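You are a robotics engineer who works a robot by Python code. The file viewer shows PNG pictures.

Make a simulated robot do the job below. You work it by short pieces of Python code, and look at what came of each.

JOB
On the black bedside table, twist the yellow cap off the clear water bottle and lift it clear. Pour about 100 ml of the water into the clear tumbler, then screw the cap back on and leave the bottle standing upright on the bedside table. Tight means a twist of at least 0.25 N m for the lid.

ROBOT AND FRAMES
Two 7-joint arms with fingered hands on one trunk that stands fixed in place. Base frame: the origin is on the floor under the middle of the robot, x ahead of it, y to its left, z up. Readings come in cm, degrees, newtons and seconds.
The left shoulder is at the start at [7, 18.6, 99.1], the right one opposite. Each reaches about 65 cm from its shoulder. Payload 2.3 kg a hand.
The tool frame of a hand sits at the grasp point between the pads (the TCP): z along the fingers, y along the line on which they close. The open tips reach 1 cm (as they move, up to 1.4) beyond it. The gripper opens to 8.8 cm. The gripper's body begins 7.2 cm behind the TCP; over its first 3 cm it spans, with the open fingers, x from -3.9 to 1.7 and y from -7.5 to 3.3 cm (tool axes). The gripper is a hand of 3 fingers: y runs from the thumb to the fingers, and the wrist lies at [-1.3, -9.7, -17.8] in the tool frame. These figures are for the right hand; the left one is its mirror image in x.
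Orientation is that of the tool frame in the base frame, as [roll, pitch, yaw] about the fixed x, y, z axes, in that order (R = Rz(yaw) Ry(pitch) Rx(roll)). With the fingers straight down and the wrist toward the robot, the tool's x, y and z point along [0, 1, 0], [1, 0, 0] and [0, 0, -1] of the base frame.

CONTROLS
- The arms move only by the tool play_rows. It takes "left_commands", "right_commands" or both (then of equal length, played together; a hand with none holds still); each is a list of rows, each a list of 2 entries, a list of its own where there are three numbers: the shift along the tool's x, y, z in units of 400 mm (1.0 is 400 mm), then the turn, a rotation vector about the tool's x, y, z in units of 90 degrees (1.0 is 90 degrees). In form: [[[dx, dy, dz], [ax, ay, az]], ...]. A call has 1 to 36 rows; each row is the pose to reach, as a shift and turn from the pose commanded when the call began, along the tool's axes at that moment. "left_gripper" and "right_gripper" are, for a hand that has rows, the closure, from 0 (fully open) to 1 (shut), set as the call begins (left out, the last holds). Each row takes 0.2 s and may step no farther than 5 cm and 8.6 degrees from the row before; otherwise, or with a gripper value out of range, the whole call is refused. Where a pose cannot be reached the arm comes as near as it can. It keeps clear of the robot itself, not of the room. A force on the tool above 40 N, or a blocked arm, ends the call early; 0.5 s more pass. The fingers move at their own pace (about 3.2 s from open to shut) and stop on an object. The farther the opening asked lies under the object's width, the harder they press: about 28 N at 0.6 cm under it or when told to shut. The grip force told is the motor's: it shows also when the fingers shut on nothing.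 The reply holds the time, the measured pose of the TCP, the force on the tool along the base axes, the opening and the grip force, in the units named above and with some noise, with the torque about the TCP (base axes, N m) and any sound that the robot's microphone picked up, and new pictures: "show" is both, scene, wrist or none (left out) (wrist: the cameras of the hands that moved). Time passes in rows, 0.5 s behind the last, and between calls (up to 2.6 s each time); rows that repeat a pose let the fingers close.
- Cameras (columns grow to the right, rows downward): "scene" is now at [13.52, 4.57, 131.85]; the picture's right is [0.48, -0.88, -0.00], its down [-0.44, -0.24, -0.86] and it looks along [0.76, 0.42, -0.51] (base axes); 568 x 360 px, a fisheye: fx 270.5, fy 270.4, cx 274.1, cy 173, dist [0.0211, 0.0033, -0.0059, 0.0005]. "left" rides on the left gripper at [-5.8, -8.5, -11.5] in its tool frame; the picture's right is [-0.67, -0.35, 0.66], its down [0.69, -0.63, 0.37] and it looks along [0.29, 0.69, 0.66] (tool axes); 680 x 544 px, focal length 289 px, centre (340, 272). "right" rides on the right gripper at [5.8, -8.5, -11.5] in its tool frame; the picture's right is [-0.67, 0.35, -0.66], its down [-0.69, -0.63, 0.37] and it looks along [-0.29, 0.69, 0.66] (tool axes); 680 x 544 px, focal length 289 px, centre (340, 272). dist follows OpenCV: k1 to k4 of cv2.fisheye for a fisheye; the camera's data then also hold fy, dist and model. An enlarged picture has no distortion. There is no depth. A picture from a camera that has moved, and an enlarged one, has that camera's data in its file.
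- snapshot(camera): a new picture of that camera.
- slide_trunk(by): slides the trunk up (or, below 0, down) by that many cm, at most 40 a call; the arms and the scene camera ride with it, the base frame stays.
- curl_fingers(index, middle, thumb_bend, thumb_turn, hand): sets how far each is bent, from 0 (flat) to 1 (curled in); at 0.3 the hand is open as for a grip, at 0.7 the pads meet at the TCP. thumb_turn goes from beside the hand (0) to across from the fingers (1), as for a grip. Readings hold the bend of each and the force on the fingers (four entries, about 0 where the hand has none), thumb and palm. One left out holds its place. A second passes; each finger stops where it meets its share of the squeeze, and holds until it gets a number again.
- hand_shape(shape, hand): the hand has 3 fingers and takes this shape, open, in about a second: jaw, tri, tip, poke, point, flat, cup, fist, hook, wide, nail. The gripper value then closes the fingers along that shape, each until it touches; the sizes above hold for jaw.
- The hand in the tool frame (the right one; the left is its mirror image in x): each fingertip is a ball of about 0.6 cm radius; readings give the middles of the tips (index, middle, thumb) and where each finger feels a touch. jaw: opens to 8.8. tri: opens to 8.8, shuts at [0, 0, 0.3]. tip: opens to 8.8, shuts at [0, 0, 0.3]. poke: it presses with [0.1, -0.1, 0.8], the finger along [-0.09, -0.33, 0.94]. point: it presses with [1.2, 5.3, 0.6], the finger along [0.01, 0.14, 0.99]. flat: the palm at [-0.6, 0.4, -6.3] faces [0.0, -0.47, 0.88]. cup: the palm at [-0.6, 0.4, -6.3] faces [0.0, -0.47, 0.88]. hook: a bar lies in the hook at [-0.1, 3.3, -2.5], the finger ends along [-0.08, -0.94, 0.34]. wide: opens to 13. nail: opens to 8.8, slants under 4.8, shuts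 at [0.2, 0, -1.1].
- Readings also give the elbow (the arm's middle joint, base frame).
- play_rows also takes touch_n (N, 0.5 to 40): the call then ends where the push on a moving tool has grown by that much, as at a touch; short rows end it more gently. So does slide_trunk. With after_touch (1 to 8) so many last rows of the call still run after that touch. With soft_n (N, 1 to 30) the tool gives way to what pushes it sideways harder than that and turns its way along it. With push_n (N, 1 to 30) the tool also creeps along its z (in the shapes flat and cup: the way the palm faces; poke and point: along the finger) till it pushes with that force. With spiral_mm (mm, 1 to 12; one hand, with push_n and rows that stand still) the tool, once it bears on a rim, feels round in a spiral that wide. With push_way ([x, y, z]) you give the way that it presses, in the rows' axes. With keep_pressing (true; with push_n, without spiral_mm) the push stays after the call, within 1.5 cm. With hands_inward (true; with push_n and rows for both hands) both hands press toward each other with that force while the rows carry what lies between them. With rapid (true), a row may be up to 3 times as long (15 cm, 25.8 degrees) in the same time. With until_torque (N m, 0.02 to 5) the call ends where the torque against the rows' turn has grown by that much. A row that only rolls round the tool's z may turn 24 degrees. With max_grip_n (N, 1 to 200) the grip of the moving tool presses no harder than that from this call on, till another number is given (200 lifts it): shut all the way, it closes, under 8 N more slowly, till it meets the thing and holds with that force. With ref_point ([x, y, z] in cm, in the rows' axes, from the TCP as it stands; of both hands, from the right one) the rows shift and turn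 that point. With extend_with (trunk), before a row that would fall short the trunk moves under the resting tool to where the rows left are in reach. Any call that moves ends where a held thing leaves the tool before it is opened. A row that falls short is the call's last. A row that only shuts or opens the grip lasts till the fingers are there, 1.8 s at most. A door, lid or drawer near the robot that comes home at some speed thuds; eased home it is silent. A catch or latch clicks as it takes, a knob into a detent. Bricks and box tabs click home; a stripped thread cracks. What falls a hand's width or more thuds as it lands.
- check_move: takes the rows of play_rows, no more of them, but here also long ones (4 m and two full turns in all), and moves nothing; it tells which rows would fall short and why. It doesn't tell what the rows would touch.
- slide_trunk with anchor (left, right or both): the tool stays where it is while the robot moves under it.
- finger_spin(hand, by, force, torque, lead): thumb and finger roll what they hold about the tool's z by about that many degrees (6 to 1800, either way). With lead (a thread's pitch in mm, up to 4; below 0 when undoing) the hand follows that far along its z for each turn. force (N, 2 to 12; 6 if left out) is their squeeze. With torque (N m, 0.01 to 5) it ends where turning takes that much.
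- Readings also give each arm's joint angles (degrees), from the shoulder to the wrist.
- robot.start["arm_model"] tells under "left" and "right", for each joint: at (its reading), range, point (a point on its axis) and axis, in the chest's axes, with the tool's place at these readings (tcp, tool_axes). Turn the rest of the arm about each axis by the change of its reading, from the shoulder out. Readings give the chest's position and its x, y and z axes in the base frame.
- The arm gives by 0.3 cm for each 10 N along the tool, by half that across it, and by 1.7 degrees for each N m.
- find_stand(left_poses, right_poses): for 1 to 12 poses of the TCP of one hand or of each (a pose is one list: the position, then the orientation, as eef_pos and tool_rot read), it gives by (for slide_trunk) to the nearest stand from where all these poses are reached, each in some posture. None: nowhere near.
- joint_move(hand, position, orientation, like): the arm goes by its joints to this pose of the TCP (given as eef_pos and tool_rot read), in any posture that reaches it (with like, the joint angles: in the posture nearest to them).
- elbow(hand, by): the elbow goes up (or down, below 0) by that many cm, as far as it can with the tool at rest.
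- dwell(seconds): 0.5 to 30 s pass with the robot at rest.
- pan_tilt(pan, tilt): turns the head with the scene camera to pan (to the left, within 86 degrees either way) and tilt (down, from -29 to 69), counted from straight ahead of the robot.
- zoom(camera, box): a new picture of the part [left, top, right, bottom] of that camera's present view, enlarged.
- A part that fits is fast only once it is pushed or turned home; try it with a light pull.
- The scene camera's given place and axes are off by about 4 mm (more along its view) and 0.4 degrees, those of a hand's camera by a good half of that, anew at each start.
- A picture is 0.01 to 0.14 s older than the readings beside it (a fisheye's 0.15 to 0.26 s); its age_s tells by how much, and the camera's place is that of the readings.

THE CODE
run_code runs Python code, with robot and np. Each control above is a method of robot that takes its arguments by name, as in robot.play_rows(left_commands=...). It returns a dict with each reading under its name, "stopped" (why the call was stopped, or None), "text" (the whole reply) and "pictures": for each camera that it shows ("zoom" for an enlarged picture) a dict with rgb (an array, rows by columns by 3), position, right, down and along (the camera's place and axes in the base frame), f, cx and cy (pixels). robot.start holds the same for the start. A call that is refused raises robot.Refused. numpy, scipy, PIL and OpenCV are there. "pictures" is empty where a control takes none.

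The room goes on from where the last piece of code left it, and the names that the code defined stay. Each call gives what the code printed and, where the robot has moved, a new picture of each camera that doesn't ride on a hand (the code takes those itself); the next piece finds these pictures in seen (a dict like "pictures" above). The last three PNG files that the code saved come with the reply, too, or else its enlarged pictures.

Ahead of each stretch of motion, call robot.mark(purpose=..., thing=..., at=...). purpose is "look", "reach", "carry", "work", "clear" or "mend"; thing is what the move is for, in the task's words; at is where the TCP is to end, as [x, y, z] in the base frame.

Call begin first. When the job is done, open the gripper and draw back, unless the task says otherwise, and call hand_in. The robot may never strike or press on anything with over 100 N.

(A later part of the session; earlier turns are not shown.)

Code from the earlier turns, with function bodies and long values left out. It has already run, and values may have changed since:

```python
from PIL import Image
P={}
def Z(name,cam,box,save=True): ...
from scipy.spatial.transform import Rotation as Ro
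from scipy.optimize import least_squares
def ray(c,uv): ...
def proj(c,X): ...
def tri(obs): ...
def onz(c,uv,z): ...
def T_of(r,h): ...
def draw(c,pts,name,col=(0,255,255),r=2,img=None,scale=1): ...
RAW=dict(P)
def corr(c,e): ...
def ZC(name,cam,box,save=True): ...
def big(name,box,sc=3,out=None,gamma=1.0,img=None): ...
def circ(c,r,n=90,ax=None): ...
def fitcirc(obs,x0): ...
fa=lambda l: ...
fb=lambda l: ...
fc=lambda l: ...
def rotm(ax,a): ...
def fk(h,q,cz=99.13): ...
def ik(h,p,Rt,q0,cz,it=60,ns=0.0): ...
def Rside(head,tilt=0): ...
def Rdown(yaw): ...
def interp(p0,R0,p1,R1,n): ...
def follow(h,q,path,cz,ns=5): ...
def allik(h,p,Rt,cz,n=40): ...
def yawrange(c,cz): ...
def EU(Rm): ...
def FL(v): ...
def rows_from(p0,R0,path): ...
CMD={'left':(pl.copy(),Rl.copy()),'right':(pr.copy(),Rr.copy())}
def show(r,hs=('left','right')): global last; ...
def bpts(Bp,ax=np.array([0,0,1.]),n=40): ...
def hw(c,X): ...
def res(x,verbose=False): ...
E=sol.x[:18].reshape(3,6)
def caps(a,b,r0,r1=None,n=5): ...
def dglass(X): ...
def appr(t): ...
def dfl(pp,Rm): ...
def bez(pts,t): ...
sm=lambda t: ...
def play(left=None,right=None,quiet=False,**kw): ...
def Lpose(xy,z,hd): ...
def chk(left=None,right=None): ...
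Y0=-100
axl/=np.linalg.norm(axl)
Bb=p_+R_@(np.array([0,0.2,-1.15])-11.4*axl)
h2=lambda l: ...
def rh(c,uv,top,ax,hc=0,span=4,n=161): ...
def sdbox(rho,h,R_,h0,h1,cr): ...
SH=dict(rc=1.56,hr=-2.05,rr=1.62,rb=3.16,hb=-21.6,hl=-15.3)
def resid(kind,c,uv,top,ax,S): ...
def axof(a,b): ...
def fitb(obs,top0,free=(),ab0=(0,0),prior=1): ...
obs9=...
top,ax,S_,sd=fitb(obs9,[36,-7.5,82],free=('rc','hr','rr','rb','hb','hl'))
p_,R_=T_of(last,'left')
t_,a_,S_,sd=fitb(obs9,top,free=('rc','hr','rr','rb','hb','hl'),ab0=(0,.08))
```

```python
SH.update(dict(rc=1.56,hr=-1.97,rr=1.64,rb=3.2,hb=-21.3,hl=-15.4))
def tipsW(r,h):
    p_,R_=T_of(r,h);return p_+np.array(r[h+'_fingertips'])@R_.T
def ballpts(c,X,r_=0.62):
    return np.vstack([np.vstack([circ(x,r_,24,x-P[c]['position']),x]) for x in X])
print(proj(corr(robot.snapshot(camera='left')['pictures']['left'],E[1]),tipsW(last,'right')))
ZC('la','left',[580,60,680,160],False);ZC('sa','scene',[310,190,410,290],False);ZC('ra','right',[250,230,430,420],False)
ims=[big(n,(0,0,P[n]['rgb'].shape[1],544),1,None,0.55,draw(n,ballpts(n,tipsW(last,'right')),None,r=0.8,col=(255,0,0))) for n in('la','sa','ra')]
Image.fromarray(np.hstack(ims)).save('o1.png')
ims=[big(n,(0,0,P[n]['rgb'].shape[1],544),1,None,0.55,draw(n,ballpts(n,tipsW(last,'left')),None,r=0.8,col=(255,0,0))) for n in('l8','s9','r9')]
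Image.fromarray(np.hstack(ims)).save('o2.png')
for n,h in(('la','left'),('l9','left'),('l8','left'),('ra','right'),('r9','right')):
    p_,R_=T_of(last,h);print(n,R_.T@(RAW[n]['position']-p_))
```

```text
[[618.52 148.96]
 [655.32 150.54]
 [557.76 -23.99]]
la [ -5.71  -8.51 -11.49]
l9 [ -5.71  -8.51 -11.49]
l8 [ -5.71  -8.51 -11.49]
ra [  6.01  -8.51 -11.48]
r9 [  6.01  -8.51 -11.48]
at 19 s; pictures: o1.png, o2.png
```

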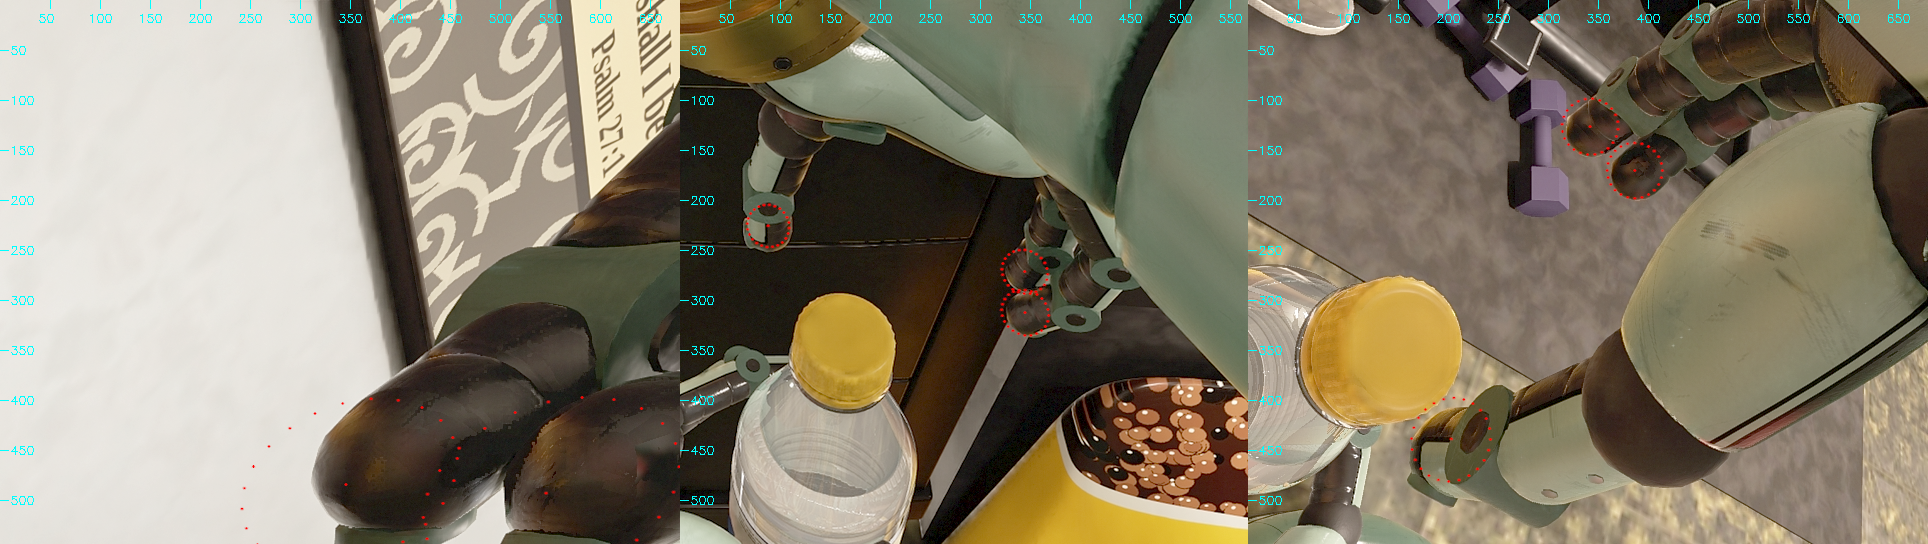

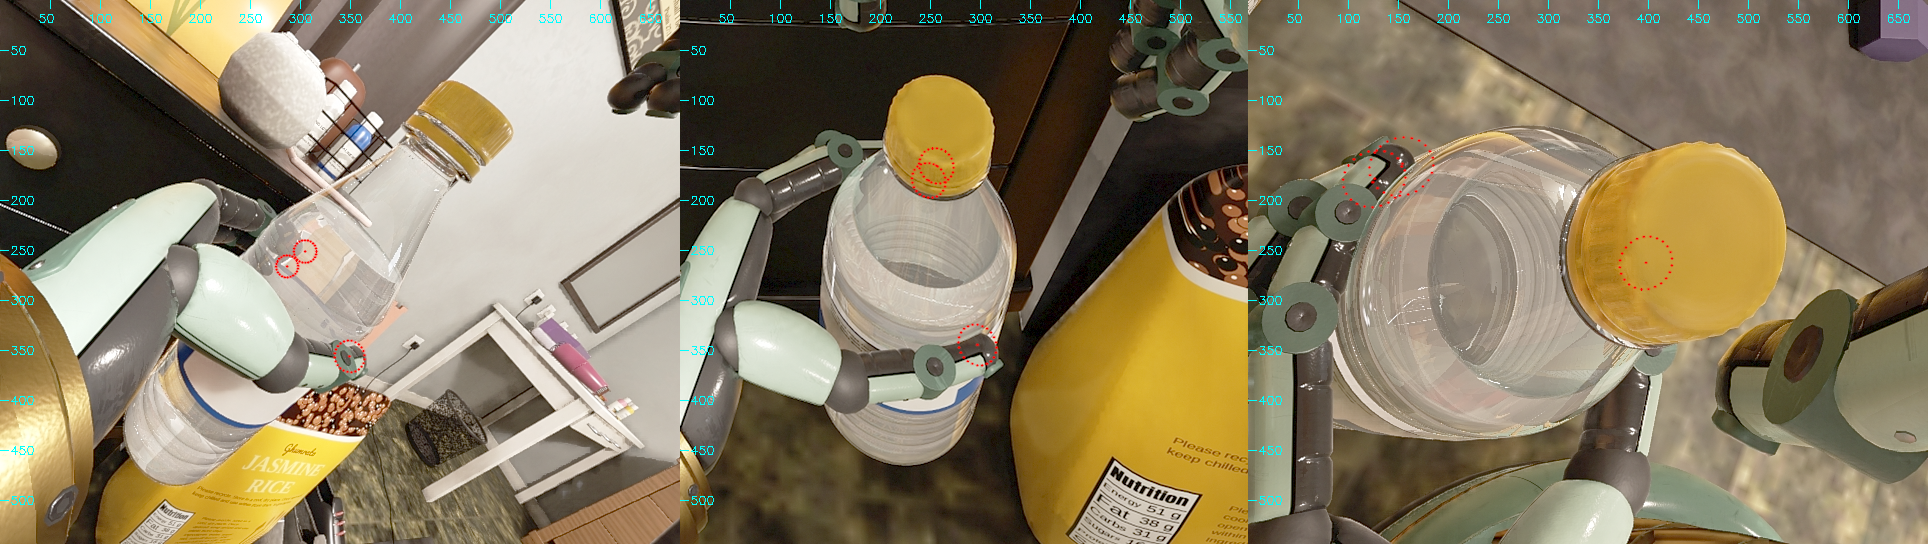

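```python
top=np.array([35.77,-7.76,81.7]);ax=axof(-0.005,0.083)
def rot_to(a,b):
    v=np.cross(a,b);n=np.linalg.norm(v);return Ro.from_rotvec(v/max(n,1e-9)*np.arctan2(n,a@b)).as_matrix()
def about(pose,pt,Rm,shift=0): return pt+Rm@(pose[0]-pt)+shift,Rm@pose[1]
rv=Ro.from_matrix(rot_to(ax,np.array([0,0,1.]))).as_rotvec()
ts=np.linspace(0,1,9)[1:]
lp=[about(CMD['left'],top,Ro.from_rotvec(rv*sm(min(1,t*1.3))).as_matrix()) for t in ts]
ct_=np.array([-0.1,0.08,-0.3])  # cap top in the right tool frame
dR=T_of(last,'right')[0]-CMD['right'][0]
for Y1 in(-120,-115,-110,-105,-100):
    pT=top-Rdown(Y1)@ct_-dR;a0=CMD['right'][0]
    rp=[(bez([a0,pT+[0,0,2.5],pT],sm(t)),Rdown(Y0+(Y1-Y0)*sm(t)**1.5)) for t in ts]
    t=chk(lp,rp);print(Y1,t[:200])
    if t.startswith('every'): break
ex=[(top-Rdown(y)@ct_-dR,Rdown(y)) for y in(-60,0,60,120,140,150,160,170,180)]
print(chk(lp+[lp[-1]]*9,rp+ex))
```

```text
-120 every row is in reach
left fingertips at the last pose, as now bent (base frame): [[39.2, -8.8, 72.3], [39.3, -8.6, 70.9], [33.0, -9.5, 71.8]]
right fingertips at the last pose, as now bent (base fram
right hand would fall short: row 12, 13, 14, 15, 16, 17 (row 12: the arm would meet the robot's body; short by 0.0 cm and 93.0 degrees; another posture of the arm reaches the last pose; with extend_with the robot looks for a place from which the rows are in reach)
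left fingertips at the last pose, as now bent (base frame): [[39.2, -8.8, 72.3], [39.3, -8.6, 70.9], [33.0, -9.5, 71.8]]
right fingertips at the last pose, as now bent (base frame): [[32.1, -8.4, 81.1], [32.1, -7.0, 81.2], [39.5, -7.9, 81.2]]
at 19 s; pictures: scene
```

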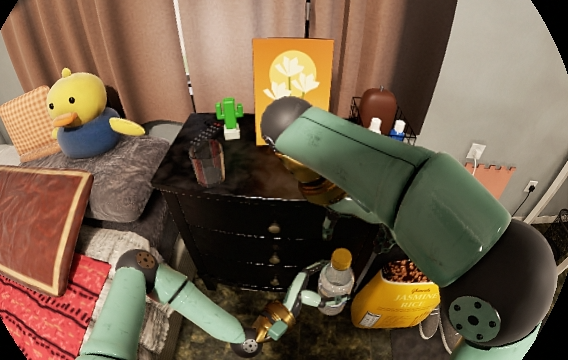

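```python
def twist(top,y0,y1,n,rise=0.0): return [(top+[0,0,rise*k/n]-Rdown(y0+(y1-y0)*k/n)@ct_,Rdown(y0+(y1-y0)*k/n)) for k in range(1,n+1)]
for sh in([0,0,0],[1.5,0,0],[3,0,0],[2,-2,0]):
  for Y1 in(-120,-110,-100):
    T_=top+sh-dR
    lp=[about(CMD['left'],top,Ro.from_rotvec(rv*sm(min(1,t*1.3))).as_matrix(),np.array(sh)*sm(min(1,t*1.3))) for t in ts]
    pT=T_-Rdown(Y1)@ct_
    rp=[(bez([a0,pT+[0,0,2.5],pT],sm(t)),Rdown(Y0+(Y1-Y0)*sm(t)**1.5)) for t in ts]
    n=(170-Y1)//10;n=min(n,28)
    print(sh,Y1,chk(lp+[lp[-1]]*n,rp+twist(T_,Y1,Y1+10*n,n)).split('\n')[0][:220])
```

```text
[0, 0, 0] -120 right hand would fall short: row 28, 29, 30, 31, 32, 33, 34, 35, 36 (row 28: the arm would meet the robot's body; short by 0.0 cm and 133.0 degrees; another posture of the arm reaches the last pose; with extend_with the 
[0, 0, 0] -110 right hand would fall short: row 27, 28, 29, 30, 31, 32, 33, 34, 35, 36 (row 27: the arm would meet the robot's body; short by 0.0 cm and 133.0 degrees; another posture of the arm reaches the last pose; with extend_with 
[0, 0, 0] -100 right hand would fall short: row 26, 27, 28, 29, 30, 31, 32, 33, 34, 35 (row 26: the arm would meet the robot's body; short by 0.0 cm and 133.0 degrees; another posture of the arm reaches the last pose; with extend_with 
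[1.5, 0, 0] -120 right hand would fall short: row 28, 29, 30, 31, 32, 33, 34, 35, 36 (row 28: the arm would meet the robot's body; short by 0.1 cm and 146.0 degrees; another posture of the arm reaches the last pose; with extend_with the 
[1.5, 0, 0] -110 right hand would fall short: row 27, 28, 29, 30, 31, 32, 33, 34, 35, 36 (row 27: the arm would meet the robot's body; short by 0.0 cm and 146.0 degrees; another posture of the arm reaches the last pose; with extend_with 
[1.5, 0, 0] -100 right hand would fall short: row 26, 27, 28, 29, 30, 31, 32, 33, 34, 35 (row 26: the arm would meet the robot's body; short by 0.0 cm and 145.0 degrees; another posture of the arm reaches the last pose; with extend_with 
[3, 0, 0] -120 right hand would fall short: row 28, 29, 30, 31, 32, 33, 34, 35, 36 (row 28: the arm would meet the robot's body; short by 0.0 cm and 155.0 degrees; the last pose is in reach with the trunk moved by 5.0 cm; with extend_w
[3, 0, 0] -110 right hand would fall short: row 27, 28, 29, 30, 31, 32, 33, 34, 35, 36 (row 27: the arm would meet the robot's body; short by 0.0 cm and 155.0 degrees; the last pose is in reach with the trunk moved by 5.0 cm; with exte
[3, 0, 0] -100 right hand would fall short: row 26, 27, 28, 29, 30, 31, 32, 33, 34, 35 (row 26: the arm would meet the robot's body; short by 0.1 cm and 155.0 degrees; the last pose is in reach with the trunk moved by 5.0 cm; with exte
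[2, -2, 0] -120 right hand would fall short: row 28, 29, 30, 31, 32, 33, 34, 35, 36 (row 28: joint 6 at its end (1 is at the shoulder); short by 0.2 cm and 135.0 degrees; another posture of the arm reaches the last pose; with extend_wit
[2, -2, 0] -110 right hand would fall short: row 27, 28, 29, 30, 31, 32, 33, 34, 35, 36 (row 27: joint 6 at its end (1 is at the shoulder); short by 0.1 cm and 135.0 degrees; the last pose is in reach with the trunk moved by 5.0 cm; wit
[2, -2, 0] -100 right hand would fall short: row 26, 27, 28, 29, 30, 31, 32, 33, 34, 35 (row 26: joint 6 at its end (1 is at the shoulder); short by 0.1 cm and 135.0 degrees; the last pose is in reach with the trunk moved by 5.0 cm; wit
at 19 s; pictures: scene
```

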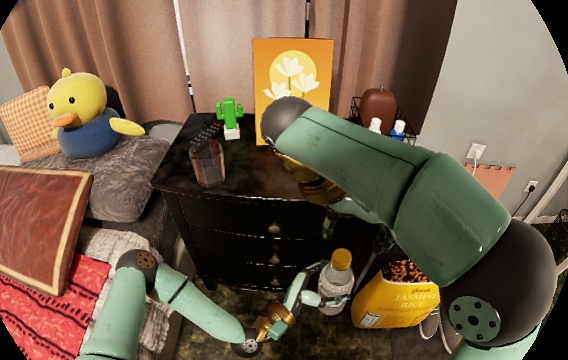

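```python
q=np.array(last['right_joint angles']);cz=88.06
q,em,_=follow('right',q,interp(*CMD['right'],top,Rdown(-110),8),cz)
q,em,Q=follow('right',q,twist(top,-110,170,28),cz,ns=3);print(em);print(np.c_[np.arange(-100,171,10),Q][::2].round())
for sh in([0,0,2],[0,0,4],[-1,0,3],[0,2,0],[0,2,2],[1,3,0],[0,4,-1],[0,1,3]):
  for Y1 in(-115,-105):
    T_=top+sh-dR
    lp=[about(CMD['left'],top,Ro.from_rotvec(rv*sm(min(1,t*1.3))).as_matrix(),np.array(sh)*sm(min(1,t*1.3))) for t in ts]
    pT=T_-Rdown(Y1)@ct_
    rp=[(bez([a0,pT],sm(t)),Rdown(Y0+(Y1-Y0)*sm(t)**1.5)) for t in ts]
    n=(170-Y1)//10;n=min(n,28)
    print(sh,Y1,chk(lp+[lp[-1]]*n,rp+twist(T_,Y1,Y1+10*n,n)).split('\n')[0][:180])
```

```text
0.21595986591872618
[[-100.  147.  -16.   35.   76.  -30.  -97.  143.]
 [ -80.  152.  -12.   41.   89.  -40.  -87.  134.]
 [ -60.  156.   -5.   46.  101.  -51.  -78.  126.]
 [ -40.  157.    4.   50.  112.  -62.  -70.  118.]
 [ -20.  157.   14.   53.  121.  -74.  -64.  107.]
 [   0.  154.   26.   55.  126.  -82.  -58.   90.]
 [  20.  148.   38.   57.  127.  -84.  -53.   66.]
 [  40.  141.   46.   62.  124.  -76.  -50.   36.]
 [  60.  131.   49.   69.  116.  -63.  -52.    2.]
 [  80.  122.   47.   76.  106.  -51.  -61.  -27.]
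 [ 100.  116.   42.   81.   94.  -42.  -73.  -51.]
 [ 120.  112.   34.   84.   81.  -38.  -87.  -71.]
 [ 140.  110.   25.   84.   69.  -36. -101.  -89.]
 [ 160.  110.   15.   83.   58.  -38. -113. -107.]]
[0, 0, 2] -115 right hand would fall short: row 28, 29, 30, 31, 32, 33, 34, 35, 36 (row 28: the arm would meet the robot's body; short by 0.1 cm and 143.0 degrees; another posture of the arm reac
[0, 0, 2] -105 right hand would fall short: row 27, 28, 29, 30, 31, 32, 33, 34, 35 (row 27: the arm would meet the robot's body; short by 0.0 cm and 143.0 degrees; another posture of the arm reac
[0, 0, 4] -115 right hand would fall short: row 28, 29, 30, 31, 32, 33, 34, 35, 36 (row 28: the arm would meet the robot's body; short by 0.0 cm and 155.0 degrees; the last pose is in reach with 
[0, 0, 4] -105 right hand would fall short: row 27, 28, 29, 30, 31, 32, 33, 34, 35 (row 27: the arm would meet the robot's body; short by 0.0 cm and 155.0 degrees; the last pose is in reach with 
[-1, 0, 3] -115 right hand would fall short: row 28, 29, 30, 31, 32, 33, 34, 35, 36 (row 28: the arm would meet the robot's body; short by 0.1 cm and 143.0 degrees; another posture of the arm reac
[-1, 0, 3] -105 right hand would fall short: row 27, 28, 29, 30, 31, 32, 33, 34, 35 (row 27: the arm would meet the robot's body; short by 0.0 cm and 143.0 degrees; another posture of the arm reac
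[0, 2, 0] -115 right hand would fall short: row 28, 29, 30, 31, 32, 33, 34, 35, 36 (row 28: the arm would meet the robot's body; short by 0.0 cm and 142.0 degrees; another posture of the arm reac
[0, 2, 0] -105 right hand would fall short: row 27, 28, 29, 30, 31, 32, 33, 34, 35 (row 27: the arm would meet the robot's body; short by 0.0 cm and 141.0 degrees; another posture of the arm reac
[0, 2, 2] -115 right hand would fall short: row 28, 29, 30, 31, 32, 33, 34, 35, 36 (row 28: the arm would meet the robot's body; short by 0.0 cm and 155.0 degrees; another posture of the arm reac
[0, 2, 2] -105 right hand would fall short: row 27, 28, 29, 30, 31, 32, 33, 34, 35 (row 27: the arm would meet the robot's body; short by 0.0 cm and 155.0 degrees; another posture of the arm reac
[1, 3, 0] -115 right hand would fall short: row 28, 29, 30, 31, 32, 33, 34, 35, 36 (row 28: the arm would meet the robot's body; short by 0.0 cm and 157.0 degrees; another posture of the arm reac
[1, 3, 0] -105 right hand would fall short: row 27, 28, 29, 30, 31, 32, 33, 34, 35 (row 27: the arm would meet the robot's body; short by 0.0 cm and 156.0 degrees; another posture of the arm reac
[0, 4, -1] -115 right hand would fall short: row 28, 29, 30, 31, 32, 33, 34, 35, 36 (row 28: the arm would meet the robot's body; short by 0.0 cm and 151.0 degrees; another posture of the arm reac
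[0, 4, -1] -105 right hand would fall short: row 27, 28, 29, 30, 31, 32, 33, 34, 35 (row 27: the arm would meet the robot's body; short by 0.0 cm and 151.0 degrees; another posture of the arm reac
[0, 1, 3] -115 right hand would fall short: row 28, 29, 30, 31, 32, 33, 34, 35, 36 (row 28: the arm would meet the robot's body; short by 0.0 cm and 155.0 degrees; another posture of the arm reac
[0, 1, 3] -105 right hand would fall short: row 27, 28, 29, 30, 31, 32, 33, 34, 35 (row 27: the arm would meet the robot's body; short by 0.0 cm and 155.0 degrees; another posture of the arm reac
at 19 s; pictures: scene
```

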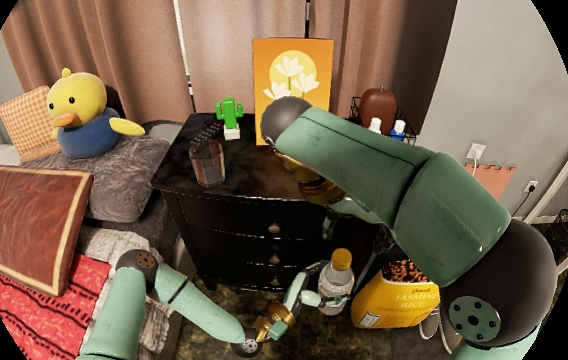

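```python
def rows_from(p0,R0,path):
    out=[];prev=np.zeros(3)
    for p_,R_ in path:
        v=Ro.from_matrix(R0.T@R_).as_rotvec(degrees=True);n=np.linalg.norm(v)
        if n>1e-6: v=min([v+k*360*v/n for k in(-1,0,1)],key=lambda w:np.linalg.norm(w-prev))
        prev=v;out.append([FL(R0.T@(np.array(p_)-p0)/40),FL(v/90)])
    return out
Y1=-120;T_=top-dR
lp=[about(CMD['left'],top,Ro.from_rotvec(rv*sm(min(1,t*1.3))).as_matrix()) for t in ts]
pT=T_-Rdown(Y1)@ct_
rp=[(bez([a0,pT+[0,0,2.5],pT],sm(t)),Rdown(Y0+(Y1-Y0)*sm(t)**1.5)) for t in ts]
print(chk(lp+[lp[-1]]*20,rp+twist(T_,Y1,180,20)))
robot.mark(purpose='reach',thing='yellow cap',at=FL(pT))
r=play(lp,rp,right_gripper=0.45);print(r['right_fingertips'])
def look3(tag,lb=(380,60,600,260),rb=(250,230,430,420),sb=(295,210,395,310),g=0.6,pts=None):
    ZC('l'+tag,'left',list(lb),False);ZC('s'+tag,'scene',list(sb),False);ZC('r'+tag,'right',list(rb),False)
    ims=[big(n,(0,0,P[n]['rgb'].shape[1],544),1,None,g,None if pts is None else draw(n,pts(n),None,r=0.8,col=(255,0,0))) for n in('l'+tag,'s'+tag,'r'+tag)]
    Image.fromarray(np.hstack(ims)).save('v'+tag+'.png')
look3('b',pts=lambda n:np.vstack([ballpts(n,tipsW(last,'right')),circ(top-[0,0,.2],1.56,30),circ(top-[0,0,1.97],1.64,30)]))
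```

```text
every row is in reach
left fingertips at the last pose, as now bent (base frame): [[39.2, -8.8, 72.3], [39.3, -8.6, 70.9], [33.0, -9.5, 71.8]]
right fingertips at the last pose, as now bent (base frame): [[32.1, -8.4, 81.1], [32.1, -7.0, 81.2], [39.5, -7.9, 81.2]]
t 21.4 stopped None chest [0.35, -0.04, 87.96] []
  left [35.93 -9.04 71.86] dp [ 0.01 -0.13 -0.01] dR [ 0.05 -0.09 -0.3 ] F [-0.4, -0.4, -4.9] M [-0.03, -0.01, 0.02] open 4.6 27.8 ff [18.9, 9.5, 0.0, 0.0, 27.8, 0.1] q [83.1, 18.7, 50.1, 121.7, -39.3, 70.2, 27.8]
  right [35.93 -7.88 81.56] dp [-0.18 -0.01  0.03] dR [ 0.17 -0.1  -0.1 ] F [0.4, -0.1, -0.4] M [0.01, 0.01, 0.01] open 4.88 0.1 ff [0.0, 0.0, 0.0, 0.0, 0.1, 0.1] q [140.7, -15.6, 32.5, 66.5, -23.9, -106.8, 157.8]
["left joints allow a turn about the tool's z of: [310.0, -240.0]", "right joints allow a turn about the tool's z of: [20.0, -290.0]"]
[[0.5, 3.05, 0.27], [-0.9, 3.04, 0.3], [-0.07, -3.1, 0.2]]
at 21 s; pictures: scene, vb.png
```

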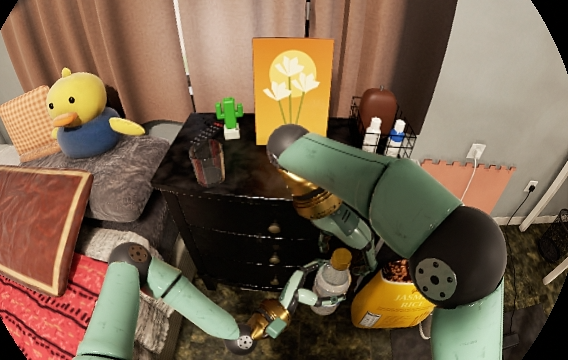

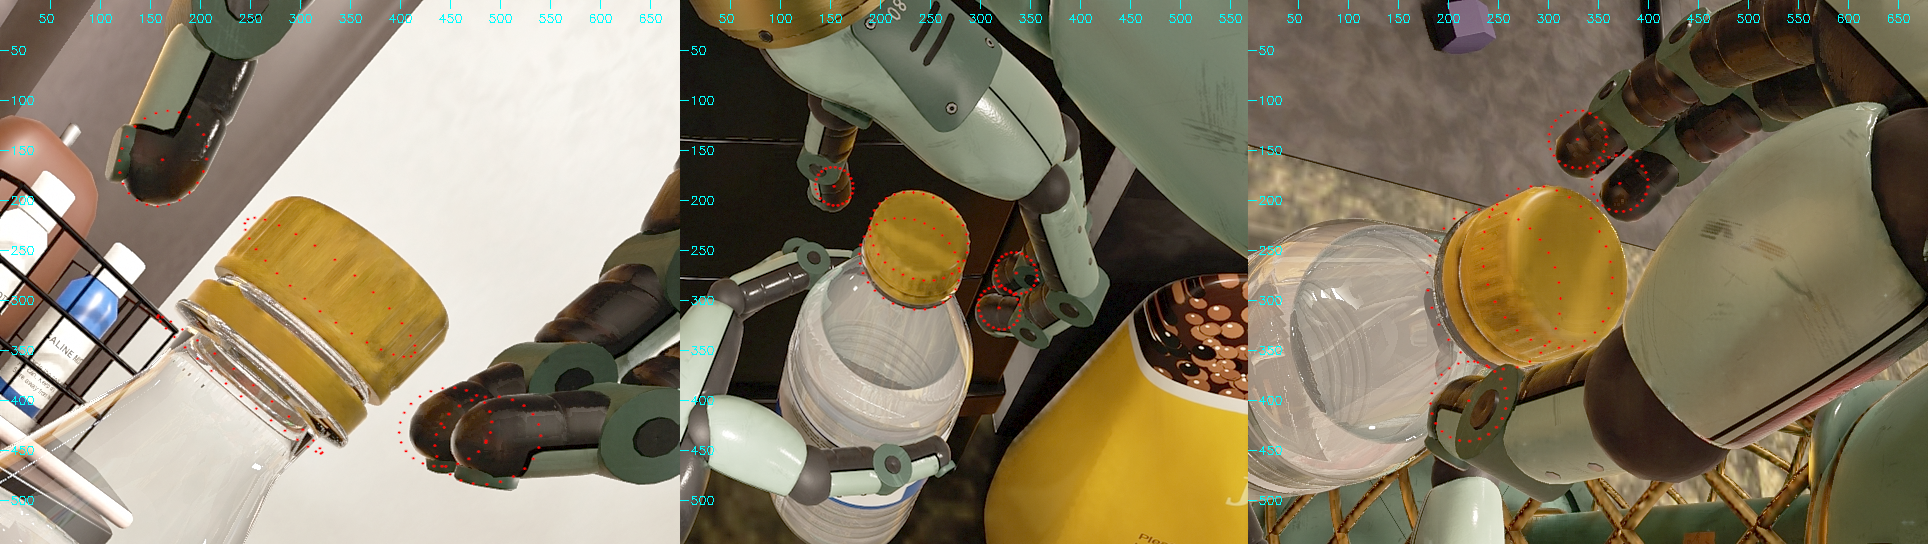

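```python
robot.mark(purpose='work',thing='yellow cap',at=FL(CMD['right'][0]))
r=play(right=[CMD['right']]*3,right_gripper=1.0)
def tch(r):
    for h in('left','right'): print(h,'touch',r.get(h+'_touch'),'tips',r[h+'_fingertips'],'meanF',r.get(h+'_mean force'))
tch(r)
ov=lambda n:np.vstack([ballpts(n,tipsW(last,'right')),circ(top-[0,0,.2],1.56,30),circ(top-[0,0,1.97],1.64,30)])
look3('c',pts=ov)
```

```text
t 23.5 stopped None chest [0.35, -0.04, 87.96] []
  left [35.94 -9.01 71.87] dp [ 0.02 -0.1  -0.  ] dR [-0.05 -0.11 -0.4 ] F [-0.4, 0.5, -3.8] M [-0.05, -0.05, 0.05] open 4.63 28.5 ff [18.4, 9.9, 0.0, 0.0, 28.2, 0.1] q [83.1, 18.7, 50.0, 121.7, -39.4, 70.2, 27.8]
  right [35.97 -7.89 81.52] dp [-0.14 -0.02 -0.01] dR [ 0.09 -0.05 -0.1 ] F [0.1, -0.9, 0.4] M [-0.03, 0.01, 0.03] open 2.04 19.8 ff [12.2, 7.7, 0.0, 0.1, 18.4, 0.0] q [140.5, -15.7, 32.4, 66.3, -23.9, -106.9, 157.7]
["right joints allow a turn about the tool's z of: [20.0, -290.0]"]
left touch [[-0.32, 3.02, 0.08], [0.98, 3.1, 0.19], [0.13, -2.79, -0.17]] tips [[-0.43, 3.28, 0.27], [0.85, 3.36, 0.27], [0.1, -3.03, 0.19]] meanF [-0.01, 0.41, -4.71]
right touch [[0.36, 1.47, 0.3], [-0.92, 1.41, 0.38], [-0.08, -1.66, 0.17]] tips [[0.54, 1.55, 0.32], [-0.99, 1.72, 0.32], [-0.03, -1.95, 0.2]] meanF [0.07, -0.21, -0.18]
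at 23 s; pictures: scene, vc.png
```

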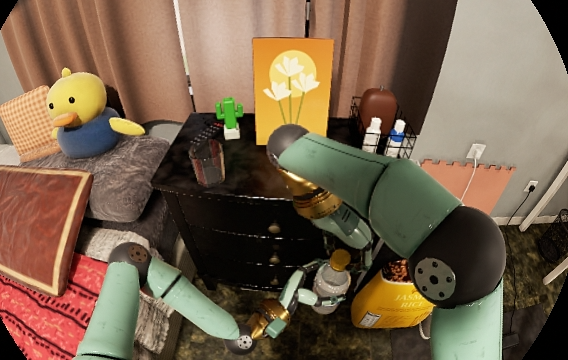

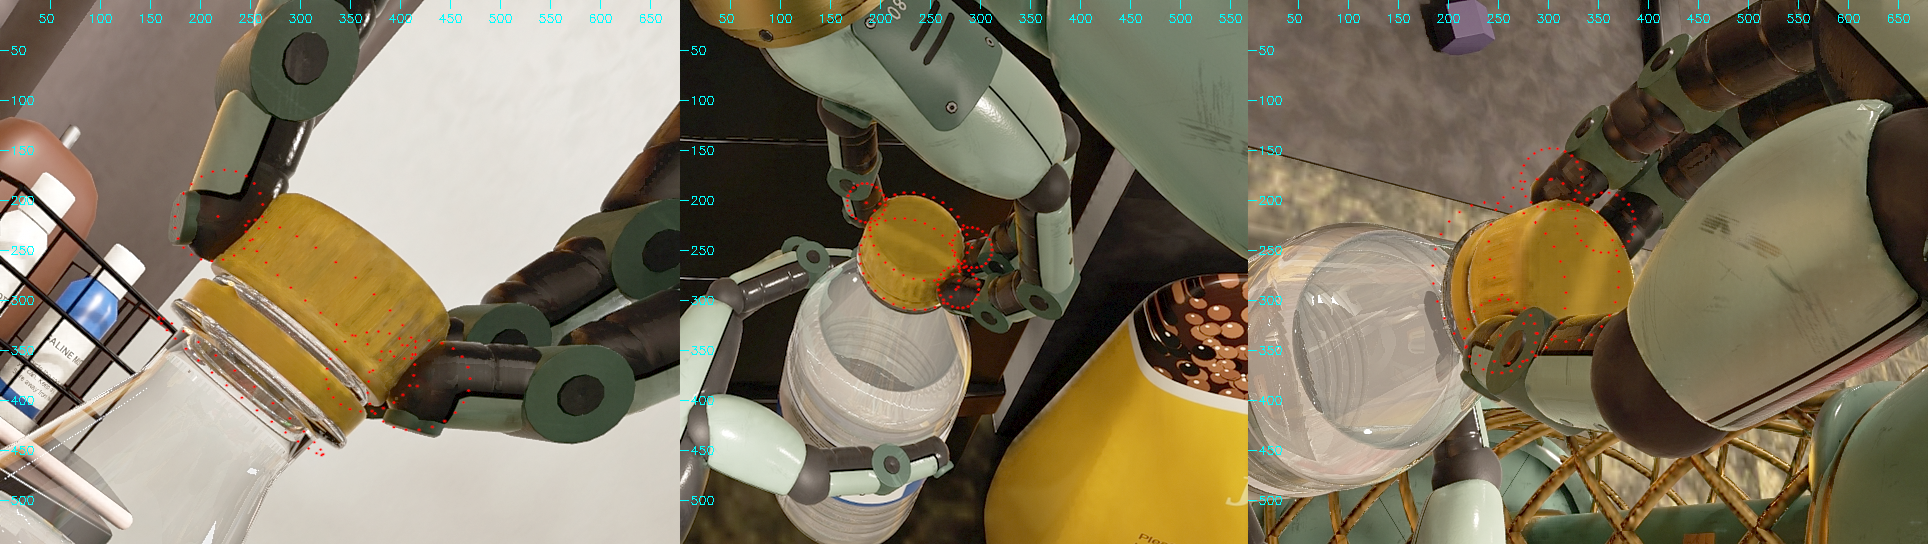

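```python
ct_=np.array([-0.25,-0.07,-0.3]);TOPC=CMD['right'][0]+CMD['right'][1]@ct_;YC=-120;PITCH=0.28
def tw(y1,n,pitch=None,shift=np.zeros(3),ease=True):
    global YC
    pitch=PITCH if pitch is None else pitch
    c=CMD['right'][0]+CMD['right'][1]@ct_;y0=YC
    w=np.minimum(np.minimum(np.arange(1,n+1),np.arange(n,0,-1)),3.) if ease else np.ones(n);u=np.cumsum(w)/w.sum()
    return [(c+np.array(shift)*k+[0,0,pitch*(y1-y0)*k/360]-Rdown(y0+(y1-y0)*k)@ct_,Rdown(y0+(y1-y0)*k)) for k in u]
r=play(right=tw(-50,9));YC=-50;tch(r);look3('d',pts=ov)
```

```text
t 25.8 stopped None chest [0.3, -0.07, 88.0] []
  left [35.77 -9.04 71.8 ] dp [-0.15 -0.13 -0.07] dR [ 0.13 -0.72 -0.43] F [-6.7, 0.0, -8.6] M [-0.04, -0.62, 0.07] open 4.55 28.3 ff [15.1, 9.9, 0.0, 0.0, 32.7, 0.0] q [82.7, 18.4, 49.8, 121.5, -40.0, 70.7, 27.4]
  right [35.92 -7.57 81.53] dp [-0.24  0.01 -0.05] dR [-0.01 -0.14  0.3 ] F [6.9, 0.2, 3.3] M [-0.01, 0.06, 0.04] open 0.62 0.0 ff [0.0, 0.1, 0.1, 0.0, 14.7, 0.0] q [158.3, -1.2, 48.0, 107.1, -55.6, -73.5, 121.6]
["right joints allow a turn about the tool's z of: [90.0, -220.0]"]
left touch [[-0.61, 2.72, 0.24], [1.03, 3.07, 0.21], [0.55, -2.84, -0.39]] tips [[-0.6, 3.1, 0.31], [0.85, 3.36, 0.27], [0.56, -3.1, 0.23]] meanF None
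right touch [None, None, [-0.2, 0.18, -0.11]] tips [[0.57, 0.36, 0.08], [-0.85, 1.1, 0.19], [-0.26, 0.39, -0.3]] meanF None
at 26 s; pictures: scene, vd.png
```

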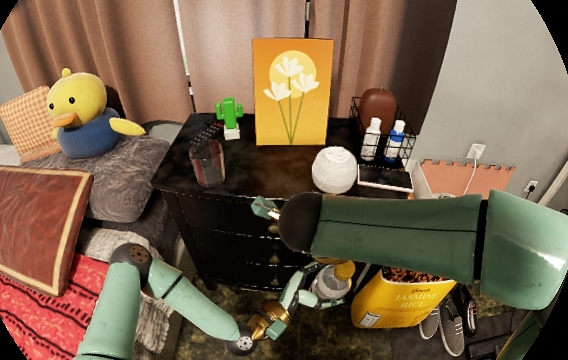

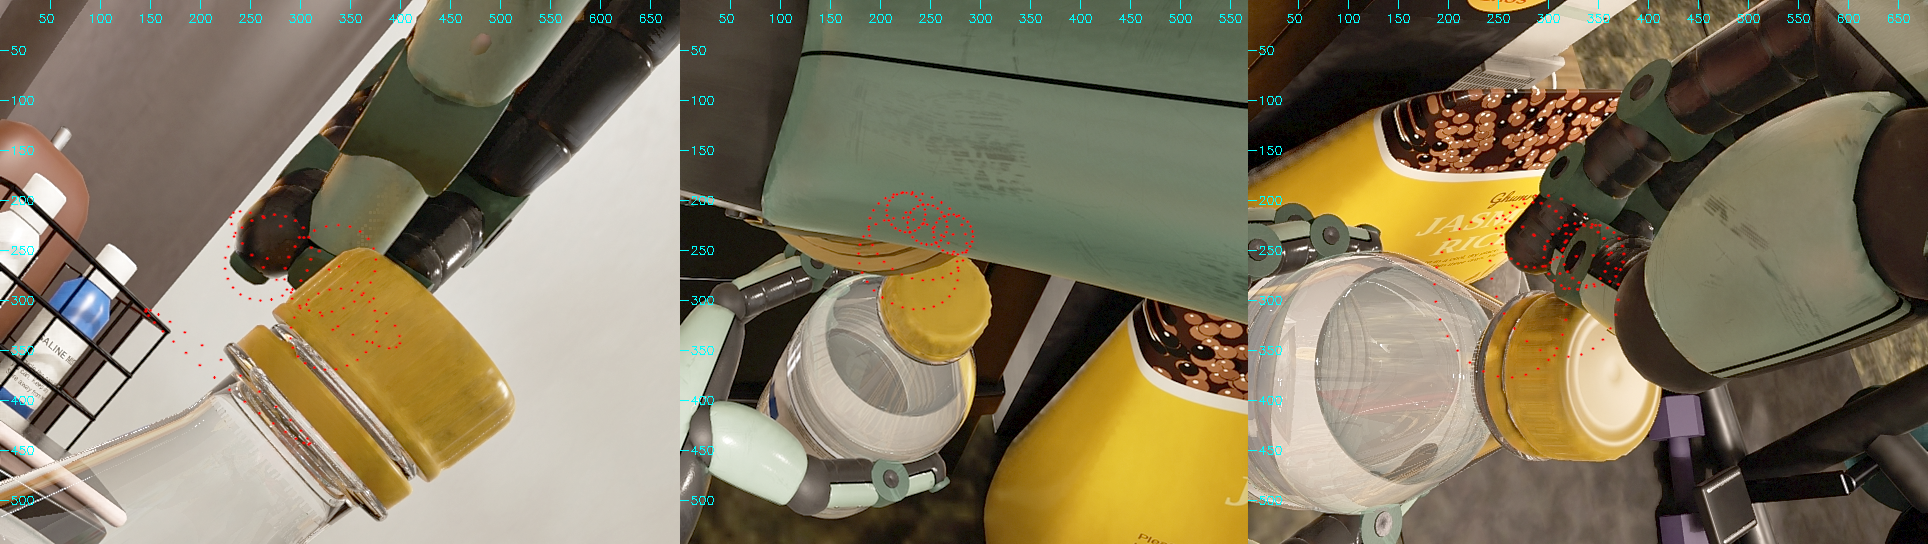

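```python
a0,R0_=CMD['right'];pe=a0+[1.8,0.1,2.2]
robot.mark(purpose='mend',thing='yellow cap',at=FL(pe))
r=play(right=[(bez([a0,a0+[1.8,0.1,0.2],pe],sm(t)),R0_) for t in np.linspace(0,1,7)[1:]]);tch(r)
look3('e',pts=ov);ZC('lef','left',[130,60,620,544],False)
Image.fromarray(np.hstack([P['l8']['rgb'],P['lef']['rgb']])).save('o1.png')
```

```text
t 26.8 stopped stopped in row 1 (right hand): the held thing left the tool; the commanded pose is now the measured one chest [0.3, -0.07, 88.0] []
  left [35.54 -9.12 71.81] dp [-0.38 -0.21 -0.06] dR [ 0.46 -2.   -0.98] F [-6.7, -0.9, -5.0] M [0.04, -0.64, 0.06] open 4.55 28.3 ff [15.6, 8.4, 0.0, 0.0, 30.7, 0.1] q [82.5, 18.2, 49.3, 121.1, -41.4, 70.8, 27.1]
  right [36.47 -7.4  81.67] dp [0. 0. 0.] dR [0. 0. 0.] F [6.6, 1.2, 1.0] M [0.01, -0.02, 0.08] open 0.04 27.7 ff [0.0, 0.1, 0.0, 0.0, 0.1, 0.1] q [157.9, -1.3, 47.8, 106.1, -55.9, -73.4, 120.6]
["right joints allow a turn about the tool's z of: [50.0, -220.0]", 'stopped in row 1 (right hand): the held thing left the tool; the commanded pose is now the measured one']
left touch [[-0.57, 2.73, 0.17], [0.94, 2.9, 0.22], [0.03, -3.01, -0.43]] tips [[-0.5, 3.11, 0.28], [0.96, 3.18, 0.3], [-0.02, -3.25, 0.14]] meanF None
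right touch None tips [[0.43, -0.34, -0.03], [-0.88, 1.13, 0.31], [-0.19, 0.81, -0.32]] meanF None
at 27 s; pictures: scene, ve.png, o1.png
```

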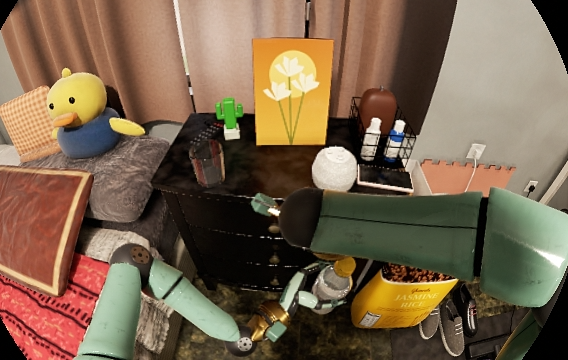

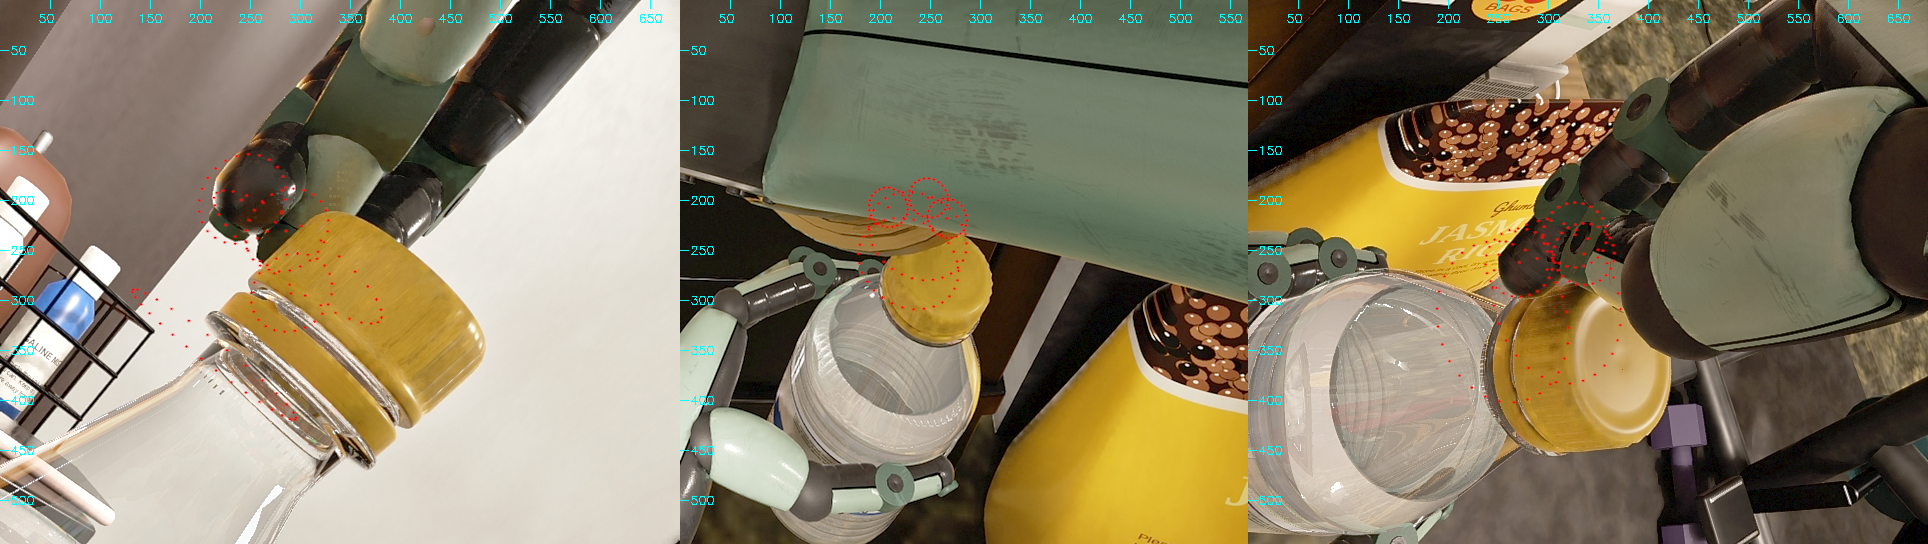

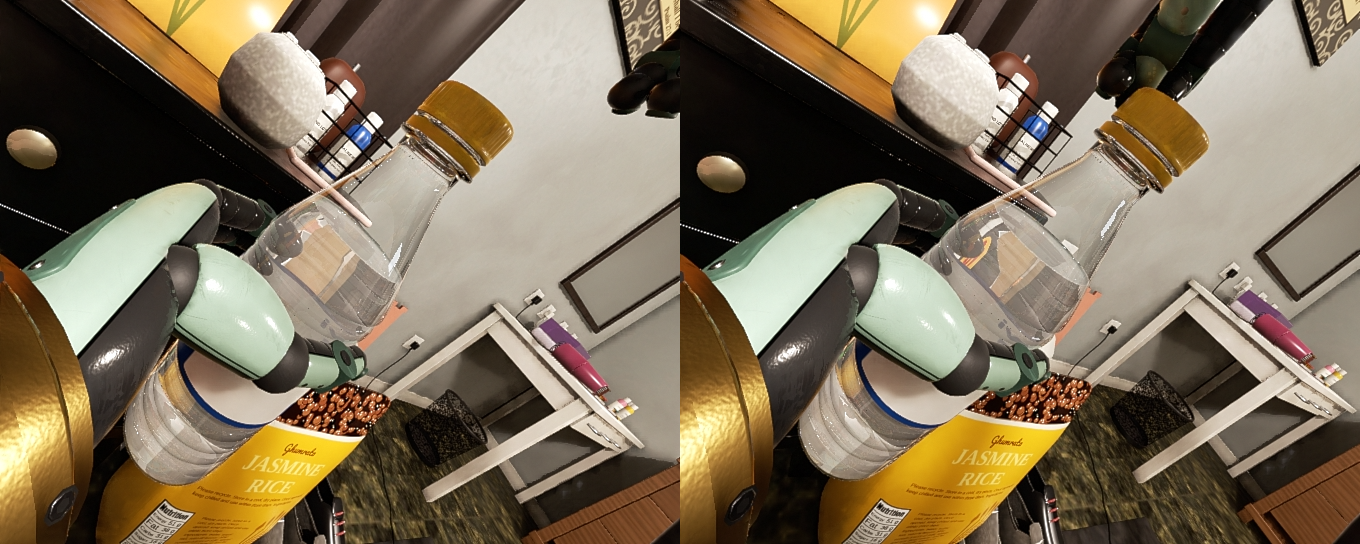

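```python
a0,R0_=CMD['right'];pe=a0+[1.6,0.2,2.2]
robot.mark(purpose='mend',thing='yellow cap',at=FL(pe))
r=play(right=[(bez([a0,a0+[1.6,0.2,0.2],pe],sm(t)),R0_) for t in np.linspace(0,1,7)[1:]]);tch(r)
look3('e',pts=ov);ZC('lef','left',[130,60,620,544],False)
Image.fromarray(np.hstack([P['l8']['rgb'],P['lef']['rgb']])).save('o1.png')
```

```text
t 28.4 stopped None chest [0.31, -0.07, 88.0] []
  left [35.63 -9.08 71.75] dp [-0.29 -0.17 -0.12] dR [ 0.12 -0.88 -0.24] F [-0.3, -0.1, -5.2] M [-0.02, 0.03, 0.0] open 4.48 28.2 ff [19.8, 9.1, 0.1, 0.1, 28.2, 0.0] q [82.5, 18.3, 49.7, 121.3, -40.2, 70.9, 27.5]
  right [37.94 -7.22 83.91] dp [-0.13 -0.02  0.04] dR [ 0.01  0.14 -0.6 ] F [-0.3, -0.8, 0.6] M [0.03, 0.02, 0.02] open 0.02 7.7 ff [0.0, 0.0, 0.0, 0.0, 0.0, 0.0] q [157.3, -1.5, 47.2, 98.4, -54.5, -77.5, 114.6]
["right joints allow a turn about the tool's z of: [40.0, -200.0]"]
left touch [[-0.42, 2.97, 0.08], [1.04, 3.02, 0.19], [-0.32, -2.8, -0.3]] tips [[-0.37, 3.33, 0.28], [1.16, 3.32, 0.22], [-0.42, -3.0, 0.26]] meanF None
right touch None tips [[0.44, -0.3, -0.04], [-1.07, 0.87, 0.16], [-0.22, 0.71, -0.19]] meanF None
at 28 s; pictures: scene, ve.png, o1.png
```

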